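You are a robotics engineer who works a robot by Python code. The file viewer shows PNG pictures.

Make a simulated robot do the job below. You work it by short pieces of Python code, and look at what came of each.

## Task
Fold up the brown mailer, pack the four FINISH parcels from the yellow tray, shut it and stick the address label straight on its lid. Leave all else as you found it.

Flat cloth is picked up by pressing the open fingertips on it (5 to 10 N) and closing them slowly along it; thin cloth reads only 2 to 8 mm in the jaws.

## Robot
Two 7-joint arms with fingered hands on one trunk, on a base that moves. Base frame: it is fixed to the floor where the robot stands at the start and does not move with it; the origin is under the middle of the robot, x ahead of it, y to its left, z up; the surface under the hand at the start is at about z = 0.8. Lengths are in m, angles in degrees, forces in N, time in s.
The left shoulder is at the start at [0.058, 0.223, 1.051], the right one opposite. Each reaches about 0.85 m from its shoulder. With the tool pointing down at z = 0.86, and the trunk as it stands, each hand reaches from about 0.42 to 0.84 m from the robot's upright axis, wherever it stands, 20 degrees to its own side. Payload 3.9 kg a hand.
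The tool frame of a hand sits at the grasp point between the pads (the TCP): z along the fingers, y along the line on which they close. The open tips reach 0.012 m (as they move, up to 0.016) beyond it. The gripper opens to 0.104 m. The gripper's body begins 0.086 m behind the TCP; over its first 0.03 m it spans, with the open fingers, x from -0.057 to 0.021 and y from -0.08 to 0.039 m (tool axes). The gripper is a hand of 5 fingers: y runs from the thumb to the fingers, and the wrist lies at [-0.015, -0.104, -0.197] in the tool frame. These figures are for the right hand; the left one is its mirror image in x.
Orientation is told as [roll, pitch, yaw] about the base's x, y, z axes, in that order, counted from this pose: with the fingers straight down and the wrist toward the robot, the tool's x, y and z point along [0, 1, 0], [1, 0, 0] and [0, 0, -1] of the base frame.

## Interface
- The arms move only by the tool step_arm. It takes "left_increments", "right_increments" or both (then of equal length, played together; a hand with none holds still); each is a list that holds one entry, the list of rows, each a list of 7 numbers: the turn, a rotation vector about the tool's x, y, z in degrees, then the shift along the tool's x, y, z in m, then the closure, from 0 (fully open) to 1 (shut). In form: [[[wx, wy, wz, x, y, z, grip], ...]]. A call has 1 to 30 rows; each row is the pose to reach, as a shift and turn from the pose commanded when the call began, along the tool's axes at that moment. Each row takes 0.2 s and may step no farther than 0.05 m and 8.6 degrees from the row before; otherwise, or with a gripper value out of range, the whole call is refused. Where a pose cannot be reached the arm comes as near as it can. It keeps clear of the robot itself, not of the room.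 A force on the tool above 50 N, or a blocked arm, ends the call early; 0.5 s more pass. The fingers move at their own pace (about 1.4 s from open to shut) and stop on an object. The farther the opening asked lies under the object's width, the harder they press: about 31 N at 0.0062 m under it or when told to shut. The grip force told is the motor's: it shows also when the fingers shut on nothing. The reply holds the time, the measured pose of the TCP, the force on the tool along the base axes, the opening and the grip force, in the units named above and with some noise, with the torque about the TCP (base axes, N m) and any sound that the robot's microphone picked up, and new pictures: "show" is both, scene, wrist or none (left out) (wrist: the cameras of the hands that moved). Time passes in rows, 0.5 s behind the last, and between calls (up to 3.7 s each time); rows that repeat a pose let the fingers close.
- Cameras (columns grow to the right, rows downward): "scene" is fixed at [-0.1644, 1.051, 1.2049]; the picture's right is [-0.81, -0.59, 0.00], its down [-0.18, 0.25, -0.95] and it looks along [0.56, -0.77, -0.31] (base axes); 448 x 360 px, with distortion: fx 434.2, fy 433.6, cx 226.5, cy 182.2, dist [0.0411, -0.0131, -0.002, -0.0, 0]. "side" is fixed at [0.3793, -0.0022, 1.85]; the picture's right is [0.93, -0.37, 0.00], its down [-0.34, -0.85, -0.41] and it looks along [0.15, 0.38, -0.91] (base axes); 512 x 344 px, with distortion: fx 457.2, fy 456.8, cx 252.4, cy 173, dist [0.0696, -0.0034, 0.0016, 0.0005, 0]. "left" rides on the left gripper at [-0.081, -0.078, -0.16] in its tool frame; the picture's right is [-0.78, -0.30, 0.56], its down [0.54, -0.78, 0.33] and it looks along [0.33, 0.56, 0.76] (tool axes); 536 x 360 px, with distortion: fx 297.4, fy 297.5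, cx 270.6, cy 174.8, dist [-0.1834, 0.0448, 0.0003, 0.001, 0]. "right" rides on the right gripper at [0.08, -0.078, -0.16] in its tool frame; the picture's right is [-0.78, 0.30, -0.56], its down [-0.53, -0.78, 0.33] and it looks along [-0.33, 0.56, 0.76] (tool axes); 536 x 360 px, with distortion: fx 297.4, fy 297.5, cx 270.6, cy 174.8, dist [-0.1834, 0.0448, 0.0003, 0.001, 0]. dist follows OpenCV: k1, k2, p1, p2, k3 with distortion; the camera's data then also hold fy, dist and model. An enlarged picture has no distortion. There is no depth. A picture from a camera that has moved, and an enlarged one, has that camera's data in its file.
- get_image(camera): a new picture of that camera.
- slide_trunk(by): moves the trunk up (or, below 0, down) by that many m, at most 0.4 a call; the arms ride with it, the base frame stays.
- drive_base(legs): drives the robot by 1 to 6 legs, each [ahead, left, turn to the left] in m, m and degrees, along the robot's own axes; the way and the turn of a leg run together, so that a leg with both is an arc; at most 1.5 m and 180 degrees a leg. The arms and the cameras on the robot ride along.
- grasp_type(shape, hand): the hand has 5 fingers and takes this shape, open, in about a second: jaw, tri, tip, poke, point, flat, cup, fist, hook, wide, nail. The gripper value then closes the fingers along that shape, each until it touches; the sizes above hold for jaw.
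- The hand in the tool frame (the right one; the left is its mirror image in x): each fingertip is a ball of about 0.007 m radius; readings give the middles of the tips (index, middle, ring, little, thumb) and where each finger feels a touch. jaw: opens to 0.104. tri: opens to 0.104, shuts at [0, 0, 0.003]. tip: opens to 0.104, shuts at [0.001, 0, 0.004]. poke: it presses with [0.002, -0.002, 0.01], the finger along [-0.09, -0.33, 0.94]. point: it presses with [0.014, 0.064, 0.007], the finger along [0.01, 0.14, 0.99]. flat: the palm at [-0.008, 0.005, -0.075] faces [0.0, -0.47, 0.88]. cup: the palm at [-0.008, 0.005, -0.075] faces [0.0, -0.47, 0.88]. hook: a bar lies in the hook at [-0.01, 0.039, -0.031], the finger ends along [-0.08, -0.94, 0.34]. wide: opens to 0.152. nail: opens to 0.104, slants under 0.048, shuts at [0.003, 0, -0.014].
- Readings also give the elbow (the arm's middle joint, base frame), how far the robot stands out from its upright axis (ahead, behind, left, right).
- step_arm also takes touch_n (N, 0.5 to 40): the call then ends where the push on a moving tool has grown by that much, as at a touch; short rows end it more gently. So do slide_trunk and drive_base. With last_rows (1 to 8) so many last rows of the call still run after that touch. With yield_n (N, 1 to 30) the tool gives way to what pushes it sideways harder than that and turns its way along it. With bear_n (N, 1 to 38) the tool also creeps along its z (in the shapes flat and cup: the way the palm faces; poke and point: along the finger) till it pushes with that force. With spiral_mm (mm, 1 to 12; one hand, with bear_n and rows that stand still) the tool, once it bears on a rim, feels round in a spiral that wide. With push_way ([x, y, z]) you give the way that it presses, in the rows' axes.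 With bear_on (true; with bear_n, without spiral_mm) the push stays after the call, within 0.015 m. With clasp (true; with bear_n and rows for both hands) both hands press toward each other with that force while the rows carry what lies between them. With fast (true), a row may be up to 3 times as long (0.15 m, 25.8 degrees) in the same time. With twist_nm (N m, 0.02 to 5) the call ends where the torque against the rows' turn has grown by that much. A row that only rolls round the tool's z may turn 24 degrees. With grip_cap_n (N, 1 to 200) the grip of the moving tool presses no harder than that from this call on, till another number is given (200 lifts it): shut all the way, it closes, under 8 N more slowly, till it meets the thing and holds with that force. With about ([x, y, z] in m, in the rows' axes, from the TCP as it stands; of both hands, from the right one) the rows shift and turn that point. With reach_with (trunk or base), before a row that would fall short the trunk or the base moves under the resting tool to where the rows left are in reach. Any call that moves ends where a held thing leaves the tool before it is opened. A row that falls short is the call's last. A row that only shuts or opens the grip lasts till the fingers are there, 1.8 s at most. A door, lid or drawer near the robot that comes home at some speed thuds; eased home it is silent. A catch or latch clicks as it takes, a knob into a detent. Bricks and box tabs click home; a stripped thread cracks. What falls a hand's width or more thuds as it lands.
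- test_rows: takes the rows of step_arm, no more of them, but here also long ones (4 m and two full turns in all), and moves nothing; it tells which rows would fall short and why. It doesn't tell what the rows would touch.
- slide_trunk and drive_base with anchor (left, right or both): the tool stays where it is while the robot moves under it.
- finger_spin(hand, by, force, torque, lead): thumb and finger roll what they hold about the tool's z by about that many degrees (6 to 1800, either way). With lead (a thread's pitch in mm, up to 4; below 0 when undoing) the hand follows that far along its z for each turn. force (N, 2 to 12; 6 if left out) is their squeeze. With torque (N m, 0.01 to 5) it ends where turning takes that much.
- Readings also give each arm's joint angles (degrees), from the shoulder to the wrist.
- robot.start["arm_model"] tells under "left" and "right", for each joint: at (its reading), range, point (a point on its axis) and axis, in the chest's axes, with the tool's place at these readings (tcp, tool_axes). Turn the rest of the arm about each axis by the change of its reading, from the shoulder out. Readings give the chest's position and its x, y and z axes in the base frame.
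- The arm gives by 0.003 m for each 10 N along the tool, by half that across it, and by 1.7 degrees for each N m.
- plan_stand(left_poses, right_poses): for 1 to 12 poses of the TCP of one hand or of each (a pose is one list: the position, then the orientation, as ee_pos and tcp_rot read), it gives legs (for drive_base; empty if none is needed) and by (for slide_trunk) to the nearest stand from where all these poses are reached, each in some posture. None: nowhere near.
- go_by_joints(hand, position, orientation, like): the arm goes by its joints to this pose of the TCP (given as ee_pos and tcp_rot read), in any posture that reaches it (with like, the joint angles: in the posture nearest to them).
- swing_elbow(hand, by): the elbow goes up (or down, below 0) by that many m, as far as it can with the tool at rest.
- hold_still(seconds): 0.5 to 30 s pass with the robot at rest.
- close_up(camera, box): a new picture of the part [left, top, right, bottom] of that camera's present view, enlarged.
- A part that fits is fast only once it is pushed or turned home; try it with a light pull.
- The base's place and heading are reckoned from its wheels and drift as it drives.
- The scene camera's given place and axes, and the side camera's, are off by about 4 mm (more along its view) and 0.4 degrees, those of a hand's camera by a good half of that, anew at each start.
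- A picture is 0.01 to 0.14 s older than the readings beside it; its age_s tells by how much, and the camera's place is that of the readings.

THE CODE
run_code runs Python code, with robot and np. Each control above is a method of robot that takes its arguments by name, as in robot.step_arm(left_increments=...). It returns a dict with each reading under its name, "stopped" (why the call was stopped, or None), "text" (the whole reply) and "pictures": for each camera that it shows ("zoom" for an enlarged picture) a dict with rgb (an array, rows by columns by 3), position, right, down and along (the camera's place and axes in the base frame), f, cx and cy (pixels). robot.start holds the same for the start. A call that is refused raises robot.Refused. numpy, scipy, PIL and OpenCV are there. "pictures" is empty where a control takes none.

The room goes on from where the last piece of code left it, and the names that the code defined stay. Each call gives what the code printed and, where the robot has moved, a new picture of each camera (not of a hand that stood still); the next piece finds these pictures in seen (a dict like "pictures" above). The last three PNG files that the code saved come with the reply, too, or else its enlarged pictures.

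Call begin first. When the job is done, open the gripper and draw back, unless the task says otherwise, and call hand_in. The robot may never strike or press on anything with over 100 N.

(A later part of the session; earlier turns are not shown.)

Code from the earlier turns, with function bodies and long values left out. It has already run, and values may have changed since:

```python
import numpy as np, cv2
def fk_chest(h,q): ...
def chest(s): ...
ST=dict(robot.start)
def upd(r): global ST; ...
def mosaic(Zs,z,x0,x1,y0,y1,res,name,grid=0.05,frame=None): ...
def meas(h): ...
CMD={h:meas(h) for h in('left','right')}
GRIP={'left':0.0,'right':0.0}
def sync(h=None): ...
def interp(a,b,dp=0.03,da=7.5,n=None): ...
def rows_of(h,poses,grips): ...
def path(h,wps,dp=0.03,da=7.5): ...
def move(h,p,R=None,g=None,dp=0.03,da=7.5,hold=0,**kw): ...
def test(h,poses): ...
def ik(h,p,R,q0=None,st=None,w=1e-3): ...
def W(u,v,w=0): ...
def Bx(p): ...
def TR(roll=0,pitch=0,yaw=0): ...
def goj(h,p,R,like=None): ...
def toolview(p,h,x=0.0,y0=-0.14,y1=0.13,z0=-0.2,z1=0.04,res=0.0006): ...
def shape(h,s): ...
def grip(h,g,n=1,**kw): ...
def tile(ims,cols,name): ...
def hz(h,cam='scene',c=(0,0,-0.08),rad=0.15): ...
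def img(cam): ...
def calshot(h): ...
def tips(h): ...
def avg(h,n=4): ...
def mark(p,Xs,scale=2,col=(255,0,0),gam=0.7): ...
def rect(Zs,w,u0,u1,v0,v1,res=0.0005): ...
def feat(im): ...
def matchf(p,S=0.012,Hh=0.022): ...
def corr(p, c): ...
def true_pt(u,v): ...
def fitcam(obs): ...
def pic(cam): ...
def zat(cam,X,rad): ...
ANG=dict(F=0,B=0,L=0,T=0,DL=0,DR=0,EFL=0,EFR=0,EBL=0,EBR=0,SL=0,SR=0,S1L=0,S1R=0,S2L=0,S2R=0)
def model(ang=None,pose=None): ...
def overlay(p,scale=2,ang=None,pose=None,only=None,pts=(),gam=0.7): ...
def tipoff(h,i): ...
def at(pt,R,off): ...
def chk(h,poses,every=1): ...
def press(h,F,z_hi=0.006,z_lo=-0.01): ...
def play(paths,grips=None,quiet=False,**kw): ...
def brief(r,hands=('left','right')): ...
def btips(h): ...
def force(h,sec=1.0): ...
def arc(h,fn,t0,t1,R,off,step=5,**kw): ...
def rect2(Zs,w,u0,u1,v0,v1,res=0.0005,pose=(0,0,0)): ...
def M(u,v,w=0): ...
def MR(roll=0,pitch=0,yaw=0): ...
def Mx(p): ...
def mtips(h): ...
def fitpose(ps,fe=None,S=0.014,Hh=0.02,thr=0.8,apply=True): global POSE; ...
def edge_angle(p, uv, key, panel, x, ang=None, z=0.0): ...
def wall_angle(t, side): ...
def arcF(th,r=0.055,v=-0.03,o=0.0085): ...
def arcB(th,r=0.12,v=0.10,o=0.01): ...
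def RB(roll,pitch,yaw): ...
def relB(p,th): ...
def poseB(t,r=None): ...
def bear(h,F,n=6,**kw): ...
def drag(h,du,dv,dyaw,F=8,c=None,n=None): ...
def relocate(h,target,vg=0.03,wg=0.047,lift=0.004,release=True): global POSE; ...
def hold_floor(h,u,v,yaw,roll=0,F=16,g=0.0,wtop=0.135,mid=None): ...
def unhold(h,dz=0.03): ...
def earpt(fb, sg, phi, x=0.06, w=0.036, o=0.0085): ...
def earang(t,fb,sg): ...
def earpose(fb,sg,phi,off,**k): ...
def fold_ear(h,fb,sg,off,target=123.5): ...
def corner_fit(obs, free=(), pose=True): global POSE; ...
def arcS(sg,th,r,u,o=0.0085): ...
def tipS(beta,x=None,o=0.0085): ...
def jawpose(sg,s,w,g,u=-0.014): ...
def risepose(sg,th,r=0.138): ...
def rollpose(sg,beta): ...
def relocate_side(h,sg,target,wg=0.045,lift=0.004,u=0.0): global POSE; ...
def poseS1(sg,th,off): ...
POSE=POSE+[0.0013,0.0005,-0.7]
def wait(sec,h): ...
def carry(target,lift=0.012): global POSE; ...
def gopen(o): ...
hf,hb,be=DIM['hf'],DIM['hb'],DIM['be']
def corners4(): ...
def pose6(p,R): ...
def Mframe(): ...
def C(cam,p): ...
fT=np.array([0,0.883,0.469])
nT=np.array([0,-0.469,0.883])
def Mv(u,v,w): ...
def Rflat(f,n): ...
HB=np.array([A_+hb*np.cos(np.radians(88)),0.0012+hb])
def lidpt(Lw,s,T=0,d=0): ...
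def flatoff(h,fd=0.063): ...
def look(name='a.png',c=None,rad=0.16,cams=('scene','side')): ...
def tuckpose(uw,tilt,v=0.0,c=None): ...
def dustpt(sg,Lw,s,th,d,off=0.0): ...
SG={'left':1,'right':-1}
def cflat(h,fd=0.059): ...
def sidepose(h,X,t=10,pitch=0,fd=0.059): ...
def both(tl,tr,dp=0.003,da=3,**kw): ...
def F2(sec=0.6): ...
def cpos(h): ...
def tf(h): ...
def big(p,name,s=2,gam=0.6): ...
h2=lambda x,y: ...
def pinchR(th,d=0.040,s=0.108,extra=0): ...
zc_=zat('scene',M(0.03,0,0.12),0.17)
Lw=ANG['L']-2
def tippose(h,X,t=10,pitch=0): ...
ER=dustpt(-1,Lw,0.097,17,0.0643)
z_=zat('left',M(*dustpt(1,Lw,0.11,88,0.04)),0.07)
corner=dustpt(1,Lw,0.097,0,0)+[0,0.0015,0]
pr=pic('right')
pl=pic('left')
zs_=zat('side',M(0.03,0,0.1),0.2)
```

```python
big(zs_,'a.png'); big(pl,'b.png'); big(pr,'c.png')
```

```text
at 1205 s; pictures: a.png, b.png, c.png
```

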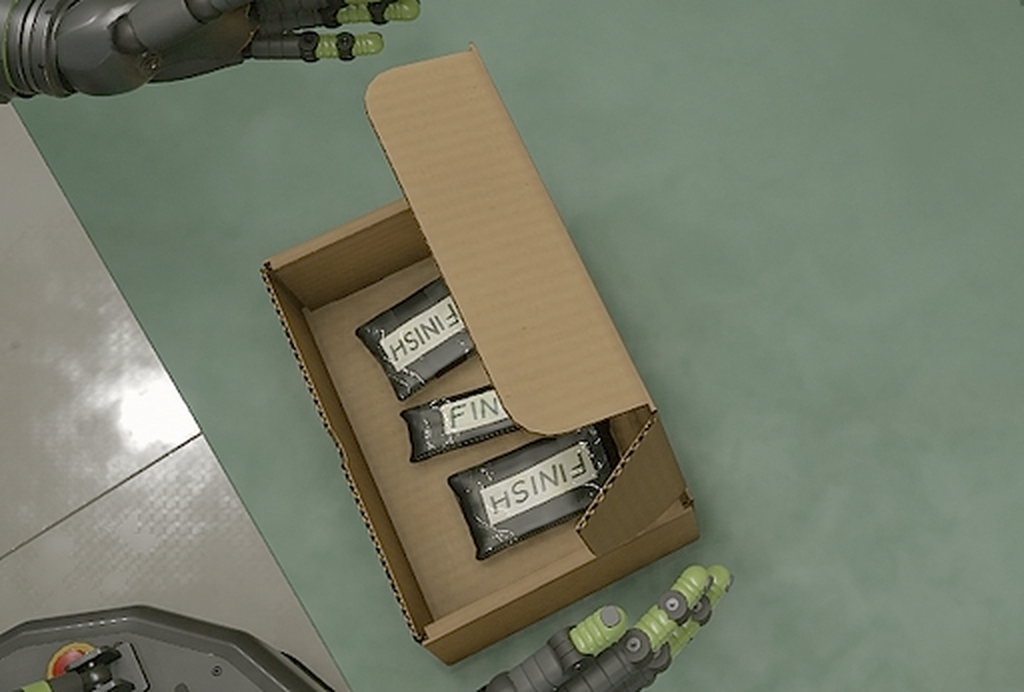

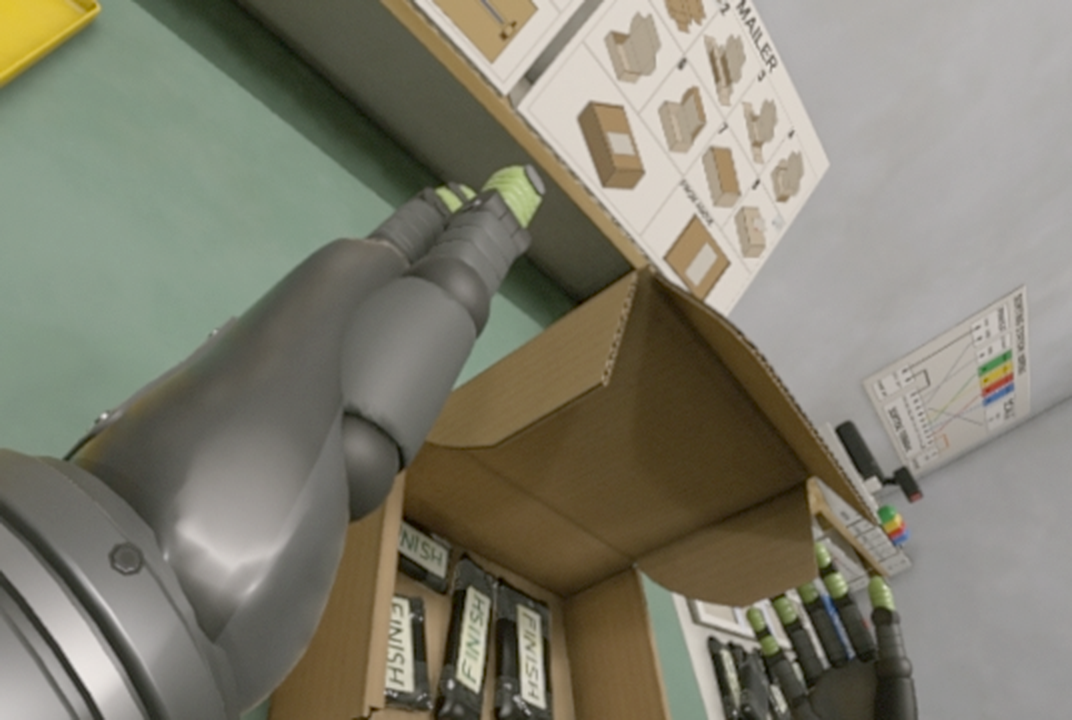

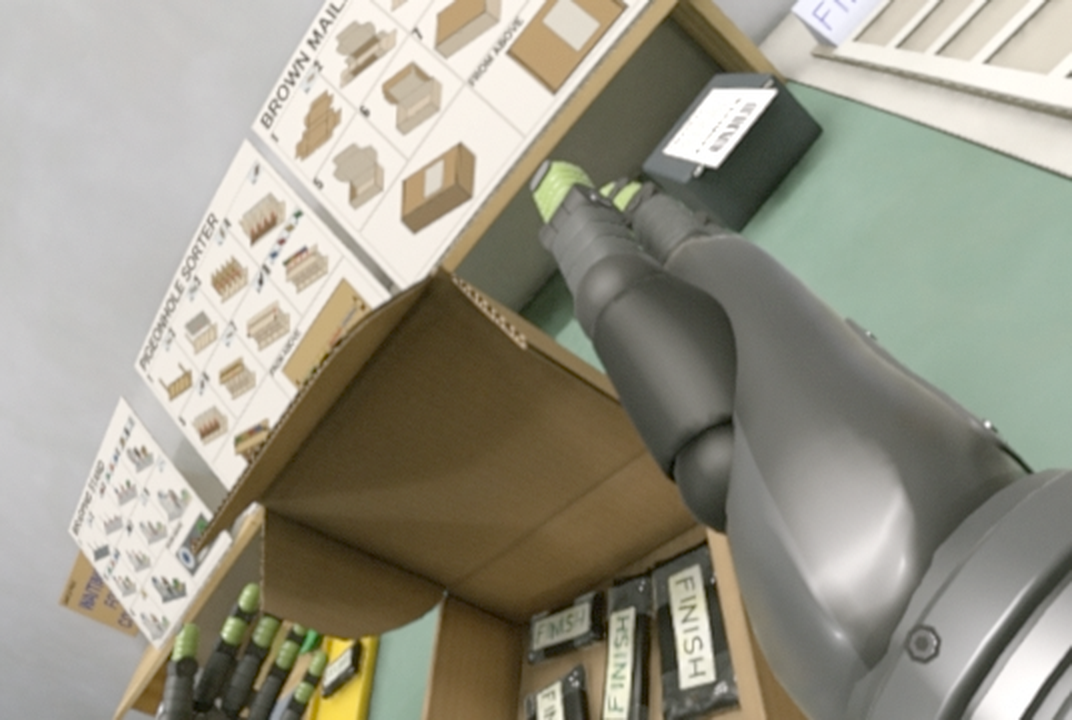

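```python
corner_fit([(zs_,'F',(hf,-be,0),h2(264,268)),(zs_,'F',(hf,be,0),h2(416,638)),(zs_,'B',(hb,-be,0),h2(691,492)),
 (zs_,'L',(0.1548,0.1131,0),h2(471,44)),(zs_,'L',(0.1548,-0.1131,0),h2(654,405)),(zs_,'DR',(0.0643,0.126,0),h2(578,529)),
 (pr,'DR',(0.0643,0.126,0),h2(526,345)),(pr,'L',(0.1548,-0.1131,0),h2(440,269)),(pl,'DL',(0.0643,-0.126,0),h2(604,383)),(pl,'L',(0.1548,0.1131,0),h2(648,265)),(pr,'DL',(0.0643,-0.126,0),h2(263,611))],free=('L','DR','DL'))
Lw=ANG['L']-2; Tr=69
def toppose(h,uw,t,v):
    t=np.radians(t); R=Rflat(Mv(np.cos(t),0,-np.sin(t)),Mv(-np.sin(t),0,-np.cos(t)))
    off=np.array([0.0105*SG[h],0,0])+0.0847*fT-0.0668*nT
    return (M(uw[0],v,uw[1])-R@off,R)
def tuckface(L,T,d,off):
    b=np.radians(L+T); return lidpt(L,0.1548,T,d)+off*np.array([np.cos(b),np.sin(b)])
TP=lambda L,off=0.0085: toppose('left',tuckface(L,Tr,0.010,off),33-0.6*L,0.03)
pL,RL=CMD['left']
pp=path('left',[(pL+Mv(0,0.03,0.05),RL),toppose('left',[0.06,0.30],33,0.2),TP(Lw,0.04)],0.03,7.5)
print(len(pp),test('left',pp+[TP(Lw),TP(15),TP(35)])[:200])
print(test('right',[tippose('right',dustpt(-1,L,0.10,92,0.052,0.0085),8,5) for L in (2,15,30)])[:200])
```

```text
[ 0.0381  0.0117 -2.8256] {'L': np.float64(4.8), 'DR': np.float64(64.6), 'DL': np.float64(87.5)} [-0.4  1.2  2.   0.   1.9  2.6 -1.1  0.4  0.2  3.7  0.5  1.5 -1.2  0.3
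 -2.8  0.9  0.9 -0.2 -2.7 -5.3 -1.1  0.8]
21 every row is in reach
left fingertips at the last pose, as now bent (base frame): [[0.287, 0.361, 1.009], [0.297, 0.384, 1.006], [0.286, 0.406, 1.009], [0.258, 0.425, 1.011], [0.246, 0.328, 1.02]]
every row is in reach
right fingertips at the last pose, as now bent (base frame): [[0.306, 0.235, 0.958], [0.314, 0.236, 0.935], [0.303, 0.234, 0.914], [0.278, 0.227, 0.894], [0.265, 0.223, 0.99]]
at 1205 s; pictures: scene, side
```

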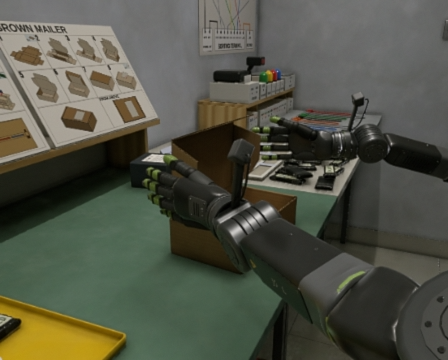

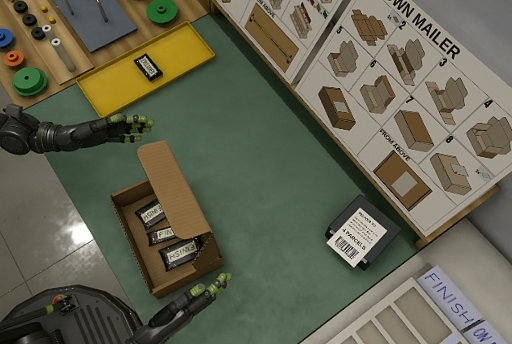

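```python
r=play({'left':pp},{'left':0.0},quiet=True)
sync('left')
r=move('left',*TP(Lw,0.002),dp=0.002,touch_n=2.0)
print(F2(0.5),tf('left'),mtips('left')[:3])
RP=lambda L,th=92,off=0.0085: tippose('right',dustpt(-1,L,0.106,th,0.052,off),12,5)
r=play({'right':path('right',[RP(Lw,65,0.02)],0.01,3)},{'right':0.0},quiet=True)
sync('right')
r=play({'right':path('right',[RP(Lw+1,65),RP(Lw+2,80),RP(Lw+2,93)],0.003,3)},{'right':0.0},quiet=True)
print(F2(0.5),tf('left'),tf('right'),mtips('right')[1])
ANG['DR']=91; ANG['L']=Lw+4
def look3(name='a.png'):
    global pr,pl,zs_,zc_
    pr=pic('right'); pl=pic('left'); zs_=zat('side',M(0.0,0,0.1),0.19); zc_=zat('scene',M(0.0,0,0.11),0.16)
    tile([overlay(zs_,1.5),overlay(pl,1.45),overlay(pr,1.45),overlay(zc_,1.45)],2,name)
look3()
```

```text
# ['left_touch: [-, [0.0104, 0.1051, -0.0154], -, -, -]']
t=1214.8 stop=stopped in row 19 (left hand): the force on the tool changed by as muc
  left: box=[0.0001, 0.0341, 0.2252] rpy=[0.1, 3.1, -3.1] F=[-0.4, -1.1, 2.4] open=0.0001 gf=0.1 q=[80, 24, -69, 110, 51, -100, 72]
{'left': array([-0.1, -0.7,  2.3]), 'right': array([ 0.5,  0. , -0.3])} [None, 0.086, None, None, None] [[0.058  0.0075 0.2434]
 [0.0678 0.0316 0.2378]
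 [0.0599 0.0528 0.2432]]
{'left': array([ 0.2, -0.3,  0.1]), 'right': array([ 0.1, -0.3,  0.3])} [None, 0.085, None, None, None] [None, 0.083, None, None, None] [ 0.0178 -0.1112  0.1783]
at 1222 s; pictures: scene, right, left, side, a.png
```

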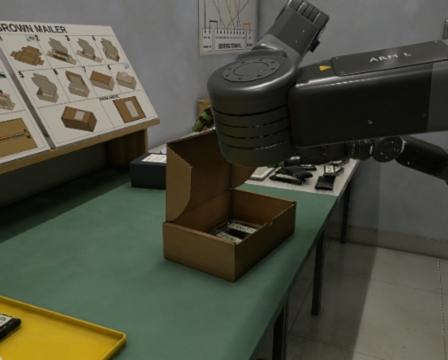

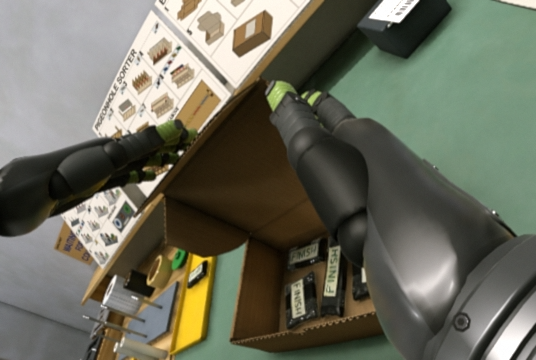

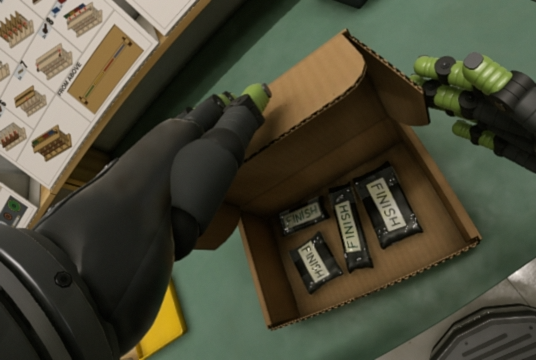

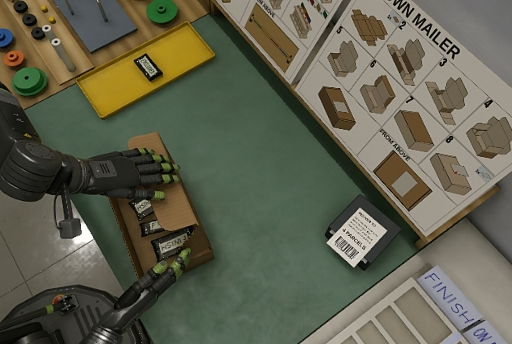

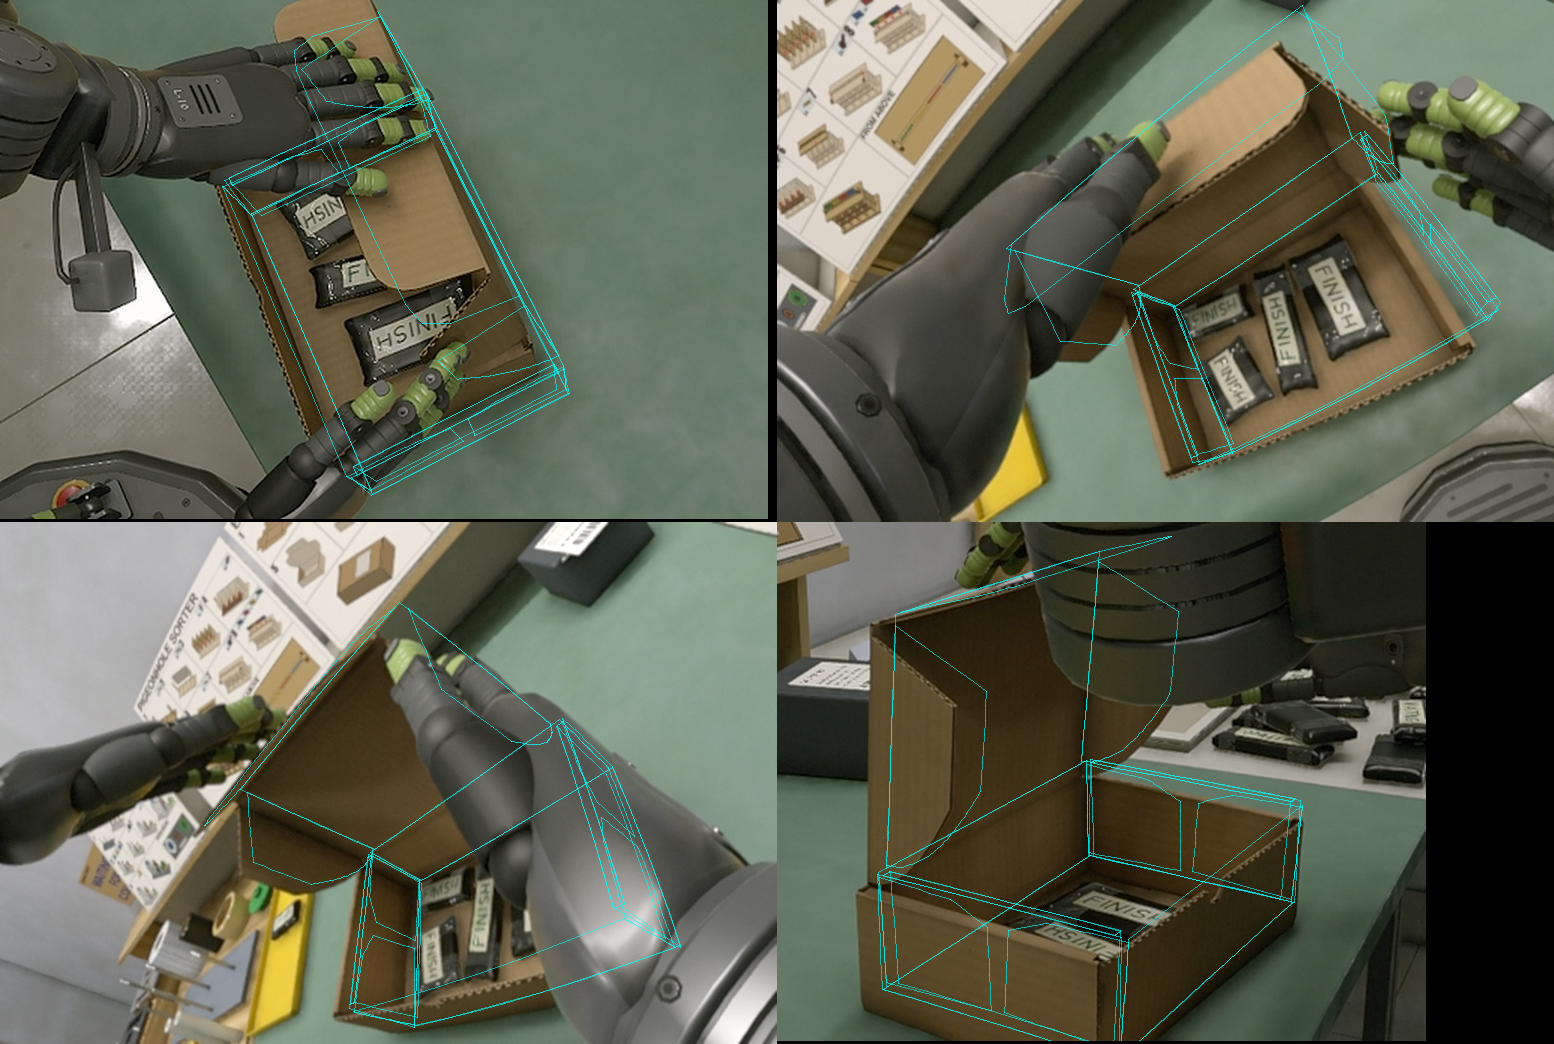

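```python
pL,RL=CMD['left']; pR,RR=CMD['right']
r=both((pL+Mv(0,0.02,0.05),RL),(pR+Mv(0,-0.05,0.0),RR),dp=0.006,quiet=True)
r=move('left',pL+Mv(0.0,0.2,0.09),MR(0,0,-60),quiet=True)
shape('left','jaw'); 
r=move('left',CMD['left'][0],g=gopen(0.065),hold=4,quiet=True)
sync()
pr=pic('right'); pl=pic('left'); zs_=zat('side',M(0.0,0.02,0.1),0.2)
big(zs_,'a.png'); big(pl,'b.png'); big(pr,'c.png'); print(ST['left_fingertips'])
```

```text
[[-0.0067, 0.0396, 0.0038], [0.0114, 0.0398, 0.004], [0.0277, 0.0411, 0.0007], [0.0432, 0.0419, -0.0121], [-0.0005, -0.04, 0.0036]]
at 1230 s; pictures: scene, right, left, side, a.png, b.png, c.png
```

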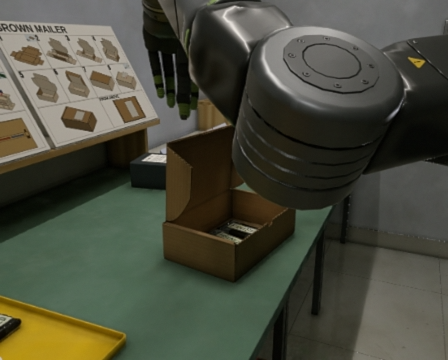

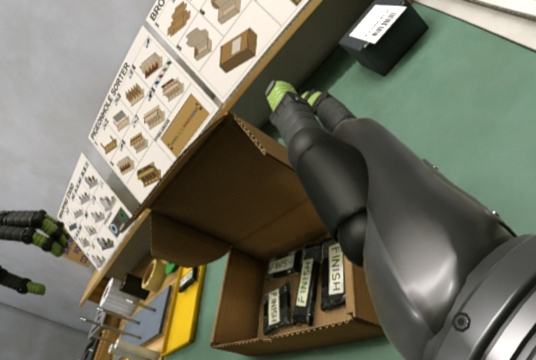

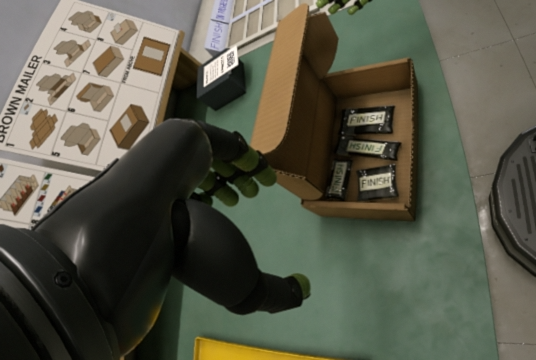

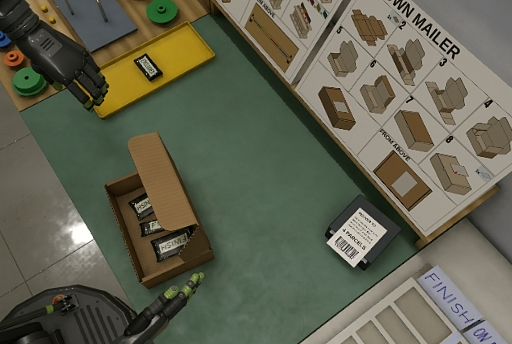

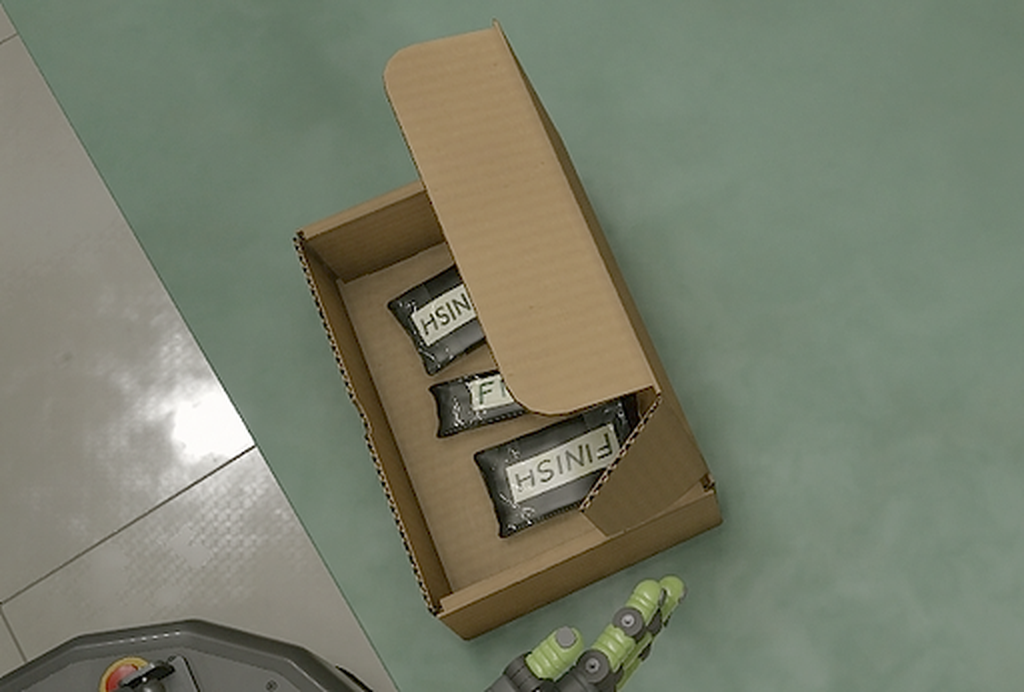

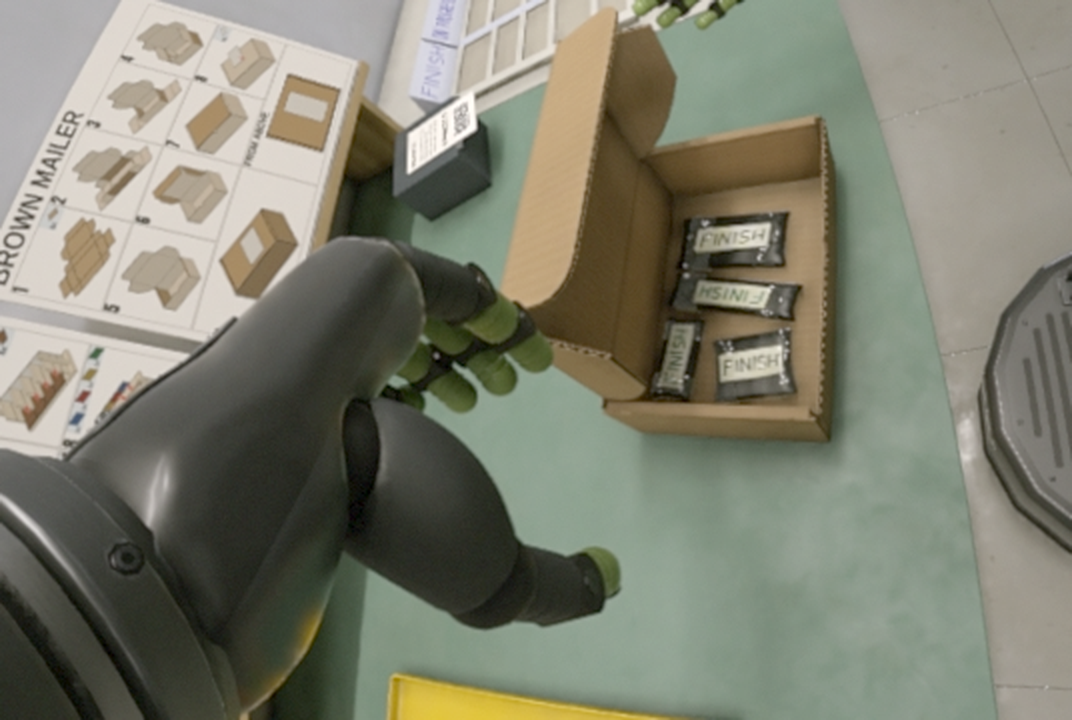

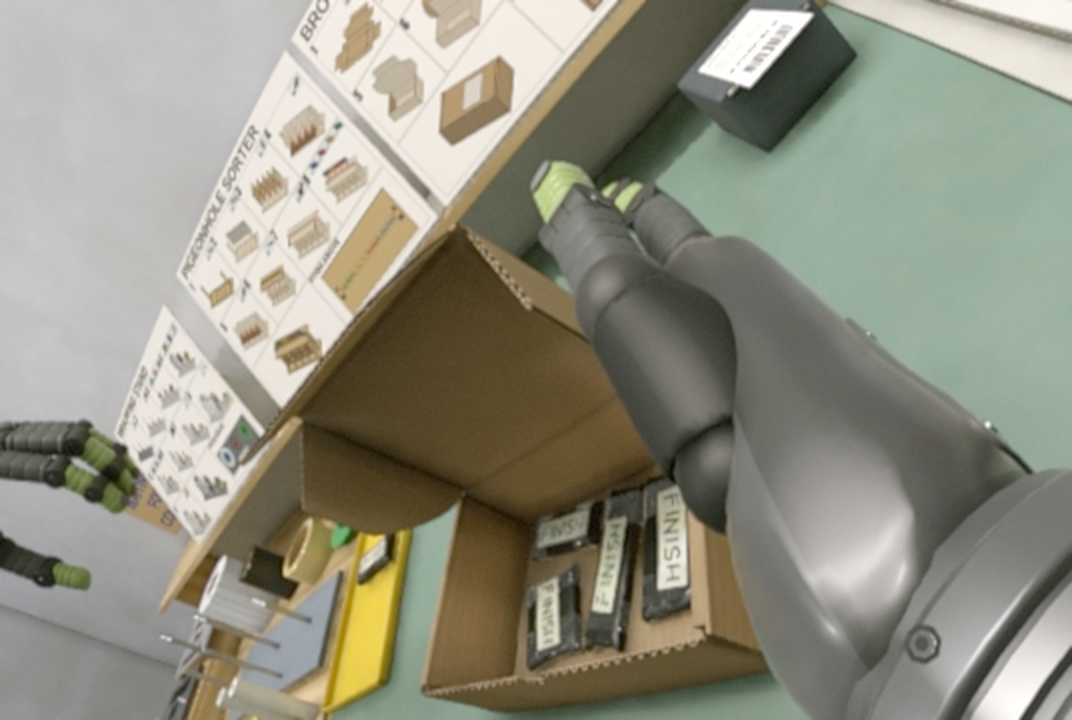

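```python
ANG['DR']=66
corner_fit([(zs_,'F',(hf,-be,0),h2(296,237)),(zs_,'F',(hf,be,0),h2(432,610)),(zs_,'B',(hb,-be,0),h2(712,476)),
 (zs_,'L',(0.1548,0.1131,0),h2(495,21)),(zs_,'L',(0.1548,-0.1131,0),h2(657,389)),(zs_,'DR',(0.0643,0.126,0),h2(582,510)),
 (pr,'DR',(0.0643,0.126,0),h2(530,306)),(pr,'L',(0.1548,-0.1131,0),h2(458,226)),(pl,'DL',(0.0643,-0.126,0),h2(610,356)),(pr,'DL',(0.0643,-0.126,0),h2(304,511)),
 (pl,'F',(hf,-be,0),h2(820,418)),(pl,'F',(hf,be,0),h2(820,119))],free=('L','DR','DL'))
Lw=ANG['L']-2
tile([overlay(zs_,1.5),overlay(pl,1.45),overlay(pr,1.45)],2,'a.png')
from scipy.spatial.transform import Rotation as Ro
def cappose(L,pitch,dn=0.0,roll=-37,dv=0.0):
    # groove between index and middle over the crease; thumb beside the left flap
    Rm=Mframe()[1]
    R=Rm@Ro.from_euler('y',pitch,degrees=True).as_matrix()@Ro.from_euler('x',roll,degrees=True).as_matrix()@Rm.T@MR(0,0,-90)
    cr=lidpt(L,0.1548)
    p=np.radians(pitch)
    g=np.array([cr[0]+(0.0075-dn)*np.sin(p),0,cr[1]+(0.0075-dn)*np.cos(p)])
    gro=np.array([0.0023,0.0397,0.004]); th=np.array([-0.0005,-0.04,0.0036])
    dvth=(Rm.T@R@(th-gro))[1]
    g[1]=0.1146+0.0075+dv-dvth
    return (M(*g)-R@gro,R)
T_=np.array(ST['left_fingertips'])
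for L,pt in((Lw,10),(20,0),(32,-8),(50,-8),(68,-10)):
    p,R=cappose(L,pt); tp=np.array([Mx(p+R@t) for t in T_])
    a=np.radians(L); rel=tp[:,[0,2]]-HB
    print(L,'s,e,v:',np.round(np.c_[rel@[-np.sin(a),np.cos(a)],rel@[-np.cos(a),-np.sin(a)],tp[:,1]],3).tolist())
P0=cappose(Lw,10); up=(P0[0]+Mv(0,0.03,0.04),P0[1])
pp=path('left',[up],0.03,7)
print(test('left',pp+[P0,cappose(20,0),cappose(32,-8),cappose(68,-10)])[:200])
```

```text
[ 0.0324  0.0409 -5.1793] {'L': np.float64(6.2), 'DR': np.float64(63.4), 'DL': np.float64(87.0)} [-0.2  0.3  0.6 -0.4  1.2  2.1  0.2 -0.5  1.8  2.   1.7  0.9 -1.9  0.6
 -3.7  1.5  0.5 -0.6 -1.9  0.7 -0.6  0.2  0.2  1.5]
4.220870683827986 s,e,v: [[0.164, 0.007, 0.058], [0.16, -0.011, 0.058], [0.159, -0.027, 0.059], [0.166, -0.045, 0.066], [0.117, 0.013, 0.122]]
20 s,e,v: [[0.165, 0.006, 0.058], [0.159, -0.011, 0.058], [0.156, -0.028, 0.059], [0.161, -0.046, 0.066], [0.118, 0.016, 0.122]]
32 s,e,v: [[0.165, 0.005, 0.058], [0.158, -0.011, 0.058], [0.154, -0.028, 0.059], [0.158, -0.046, 0.066], [0.119, 0.019, 0.122]]
50 s,e,v: [[0.166, 0.002, 0.058], [0.154, -0.012, 0.058], [0.146, -0.026, 0.059], [0.144, -0.045, 0.066], [0.127, 0.029, 0.122]]
68 s,e,v: [[0.166, -0.002, 0.058], [0.151, -0.011, 0.058], [0.139, -0.023, 0.059], [0.132, -0.04, 0.066], [0.136, 0.036, 0.122]]
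every row is in reach
left fingertips at the last pose, as now bent (base frame): [[0.237, 0.438, 0.939], [0.254, 0.439, 0.942], [0.27, 0.441, 0.949], [0.282, 0.448, 0.962], [0.248, 0.503, 0.894]]
at 1230 s; pictures: scene, side, a.png
```

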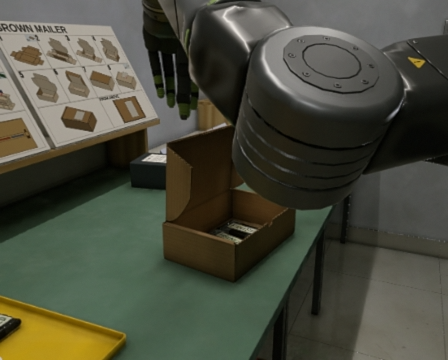

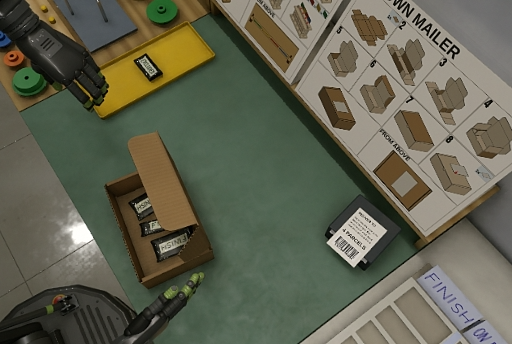

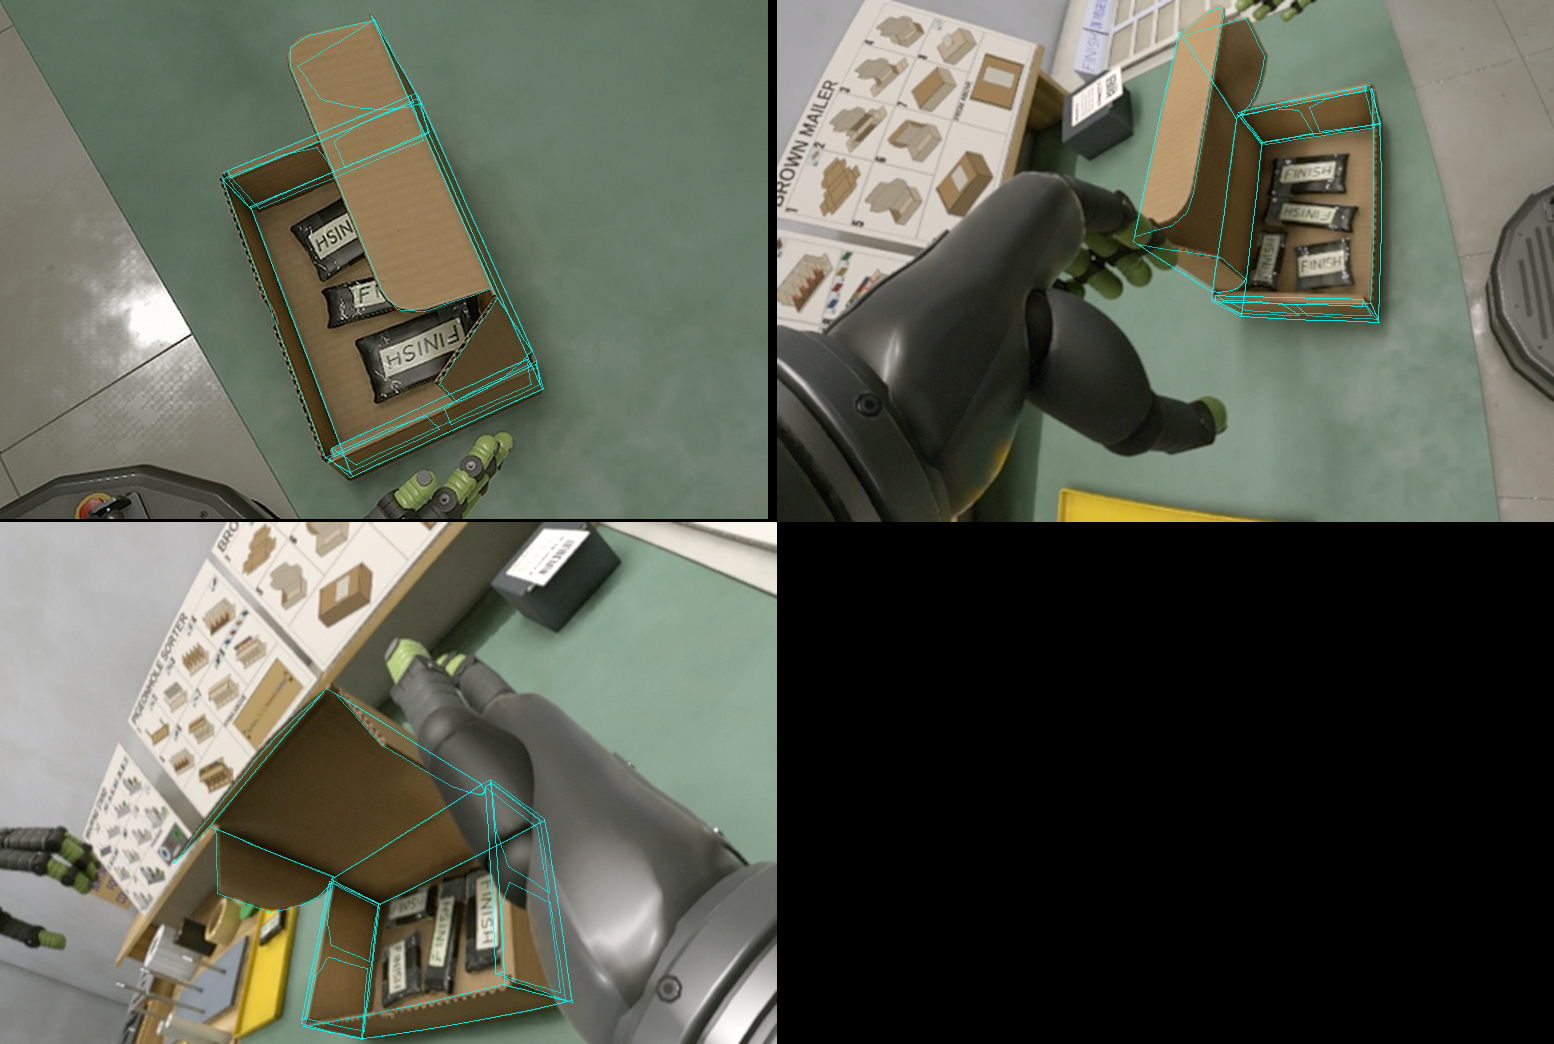

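```python
r=play({'left':pp},{'left':GRIP['left']},quiet=True)
sync('left')
P0=cappose(Lw,10,dn=-0.003,dv=0.001)
r=move('left',P0[0]+Mv(0,0.008,0.01),P0[1],dp=0.01,quiet=True)
r=move('left',*P0,dp=0.003,quiet=True)
print(F2(0.5),ST['left_touch']); print(mtips('left'))
RP=lambda L,th=92,off=0.0085,d=0.045: tippose('right',dustpt(-1,L,0.106,th,d,off),14,5)
r=play({'right':path('right',[RP(Lw,63,0.025)],0.01,3)},{'right':0.0},quiet=True)
sync('right')
r=play({'right':path('right',[RP(Lw,63),RP(Lw+1,80),RP(Lw+1,99)],0.003,3)},{'right':0.0},quiet=True)
print(F2(0.5),ST['left_touch'],tf('right'),mtips('right')[1],mtips('left')[4])
ANG['DR']=91
look3()
```

```text
{'left': array([-0.2,  0.1, -0.3]), 'right': array([-0.1,  0.3, -0.2])} [None, [0.0101, 0.1042, -0.0143], None, None, None]
[[0.0651 0.0596 0.2404]
 [0.0829 0.0593 0.2372]
 [0.0996 0.0603 0.2378]
 [0.1167 0.0673 0.2456]
 [0.0627 0.1249 0.1915]]
{'left': array([ 0.4,  1.3, -0.1]), 'right': array([-0. , -1.3, -0.4])} [None, None, None, None, [-0.001, -0.0363, 0.007]] [None, 0.085, None, None, None] [ 0.0253 -0.1179  0.1775] [0.063  0.126  0.1934]
at 1242 s; pictures: scene, right, left, side, a.png
```

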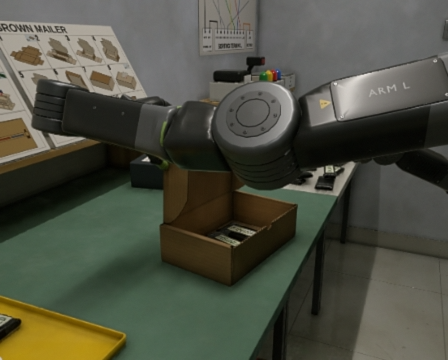

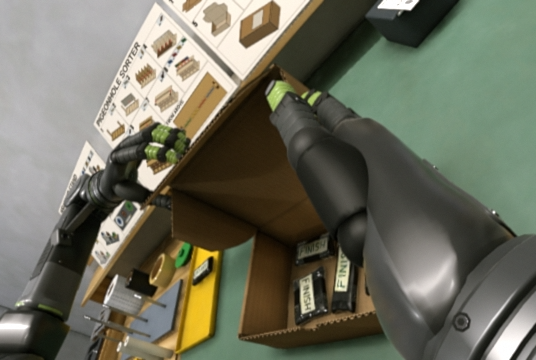

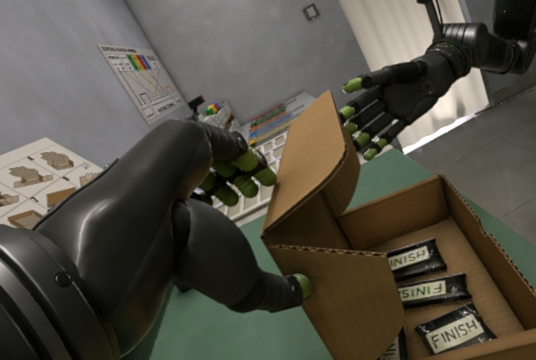

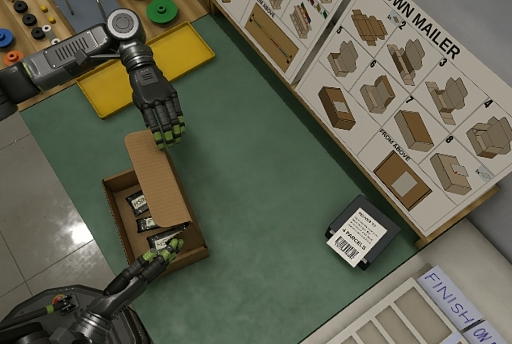

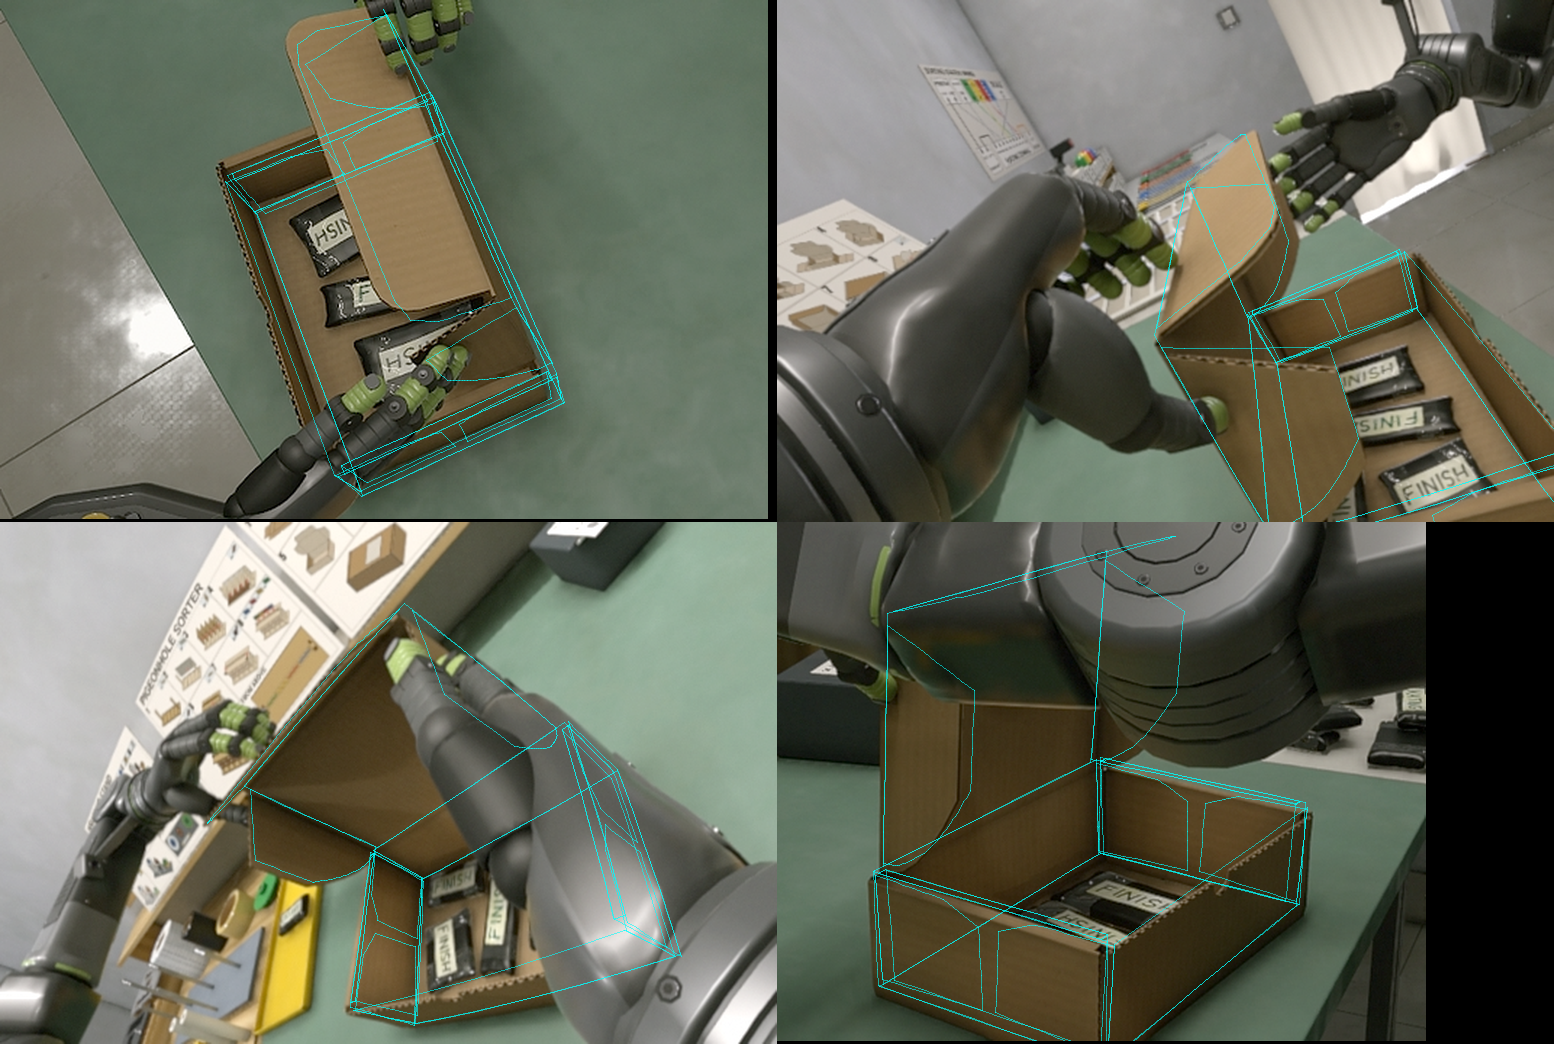

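```python
zs_=zat('side',M(0.0,0.0,0.12),0.2); big(zs_,'a.png'); big(pl,'b.png')
```

```text
at 1242 s; pictures: a.png, b.png
```

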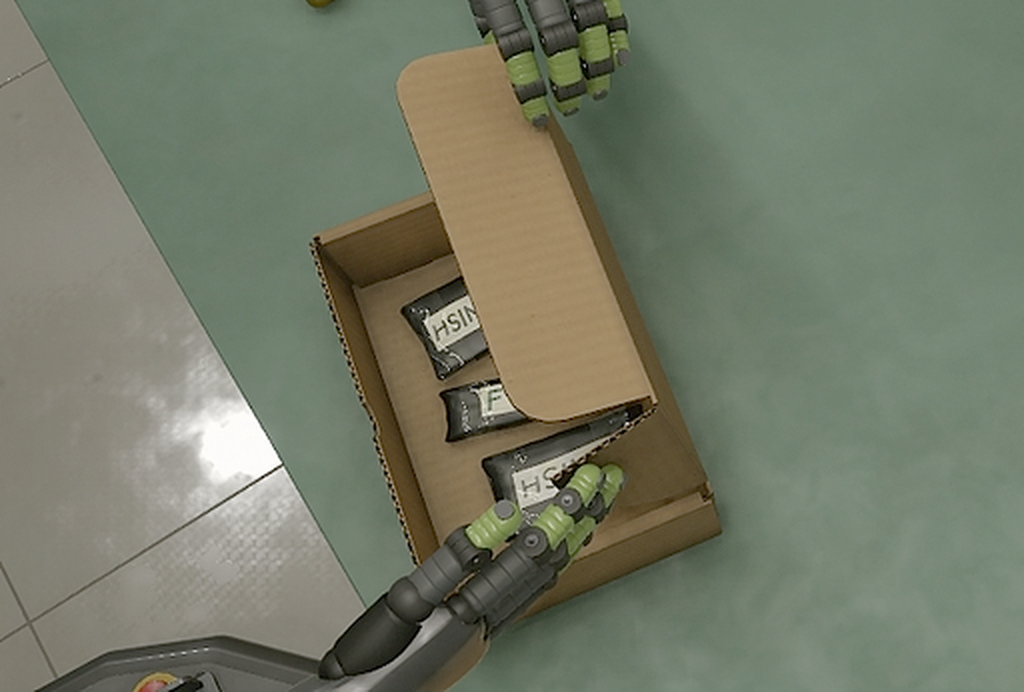

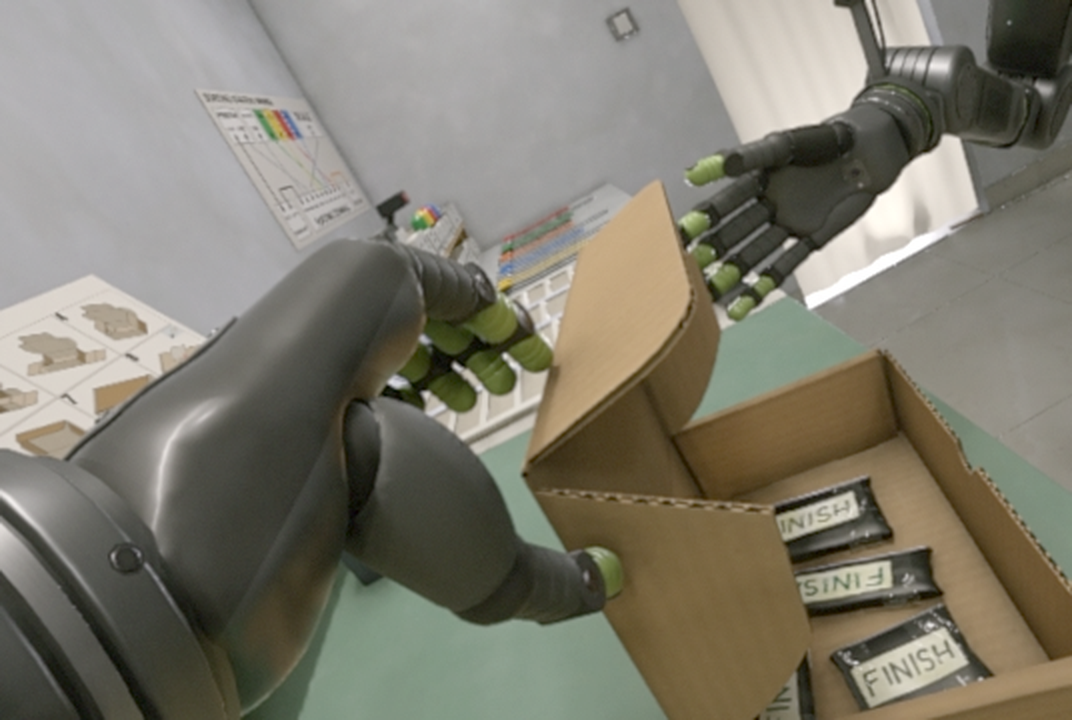

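```python
POSE_old=POSE.copy()
corner_fit([(zs_,'F',(hf,-be,0),h2(314,242)),(zs_,'B',(hb,-be,0),h2(709,483)),(zs_,'L',(0.1548,-0.1131,0),h2(654,400)),(zs_,'DR',(0.0643,0.126,0),h2(555,478)),
 (pl,'L',(0.1548,0.1131,0),h2(524,473)),(pl,'DL',(0.0643,-0.126,0),h2(772,510)),(pl,'F',(hf,be,0),h2(887,351))],free=('L','DR','DL'))
print(mtips('left'),mtips('right')[1], lidpt(ANG['L']-2,0.1548))
def se(h,L):
    tp=mtips(h); a=np.radians(L); rel=tp[:,[0,2]]-HB
    return np.round(np.c_[rel@[-np.sin(a),np.cos(a)],rel@[-np.cos(a),-np.sin(a)],tp[:,1]],4)
print(se('left',ANG['L']-2),se('right',ANG['L']-2))
```

```text
[ 0.0286  0.0533 -6.9747] {'L': np.float64(6.2), 'DR': np.float64(85.6), 'DL': np.float64(84.8)} [-0.7 -0.5  1.9  3.7  1.3  1.4 -1.4  0.7 -1.7  4.   2.4 -0.4 -1.3 -0.2]
[[0.0688 0.0508 0.2423]
 [0.0867 0.0512 0.2391]
 [0.1033 0.0527 0.2397]
 [0.1201 0.0603 0.2475]
 [0.0643 0.1161 0.1934]] [ 0.0343 -0.1288  0.1775] [0.07110023 0.22948122]
[[ 0.1678  0.0014  0.0508]
 [ 0.1632 -0.0163  0.0512]
 [ 0.1626 -0.0329  0.0527]
 [ 0.1692 -0.0502  0.0603]
 [ 0.1193  0.0094  0.1161]] [[ 0.1297  0.0473 -0.1321]
 [ 0.1057  0.0405 -0.1288]
 [ 0.0861  0.054  -0.1321]
 [ 0.068   0.0804 -0.1392]
 [ 0.1653  0.0852 -0.1431]]
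at 1242 s; pictures: none, as the robot has not moved
```

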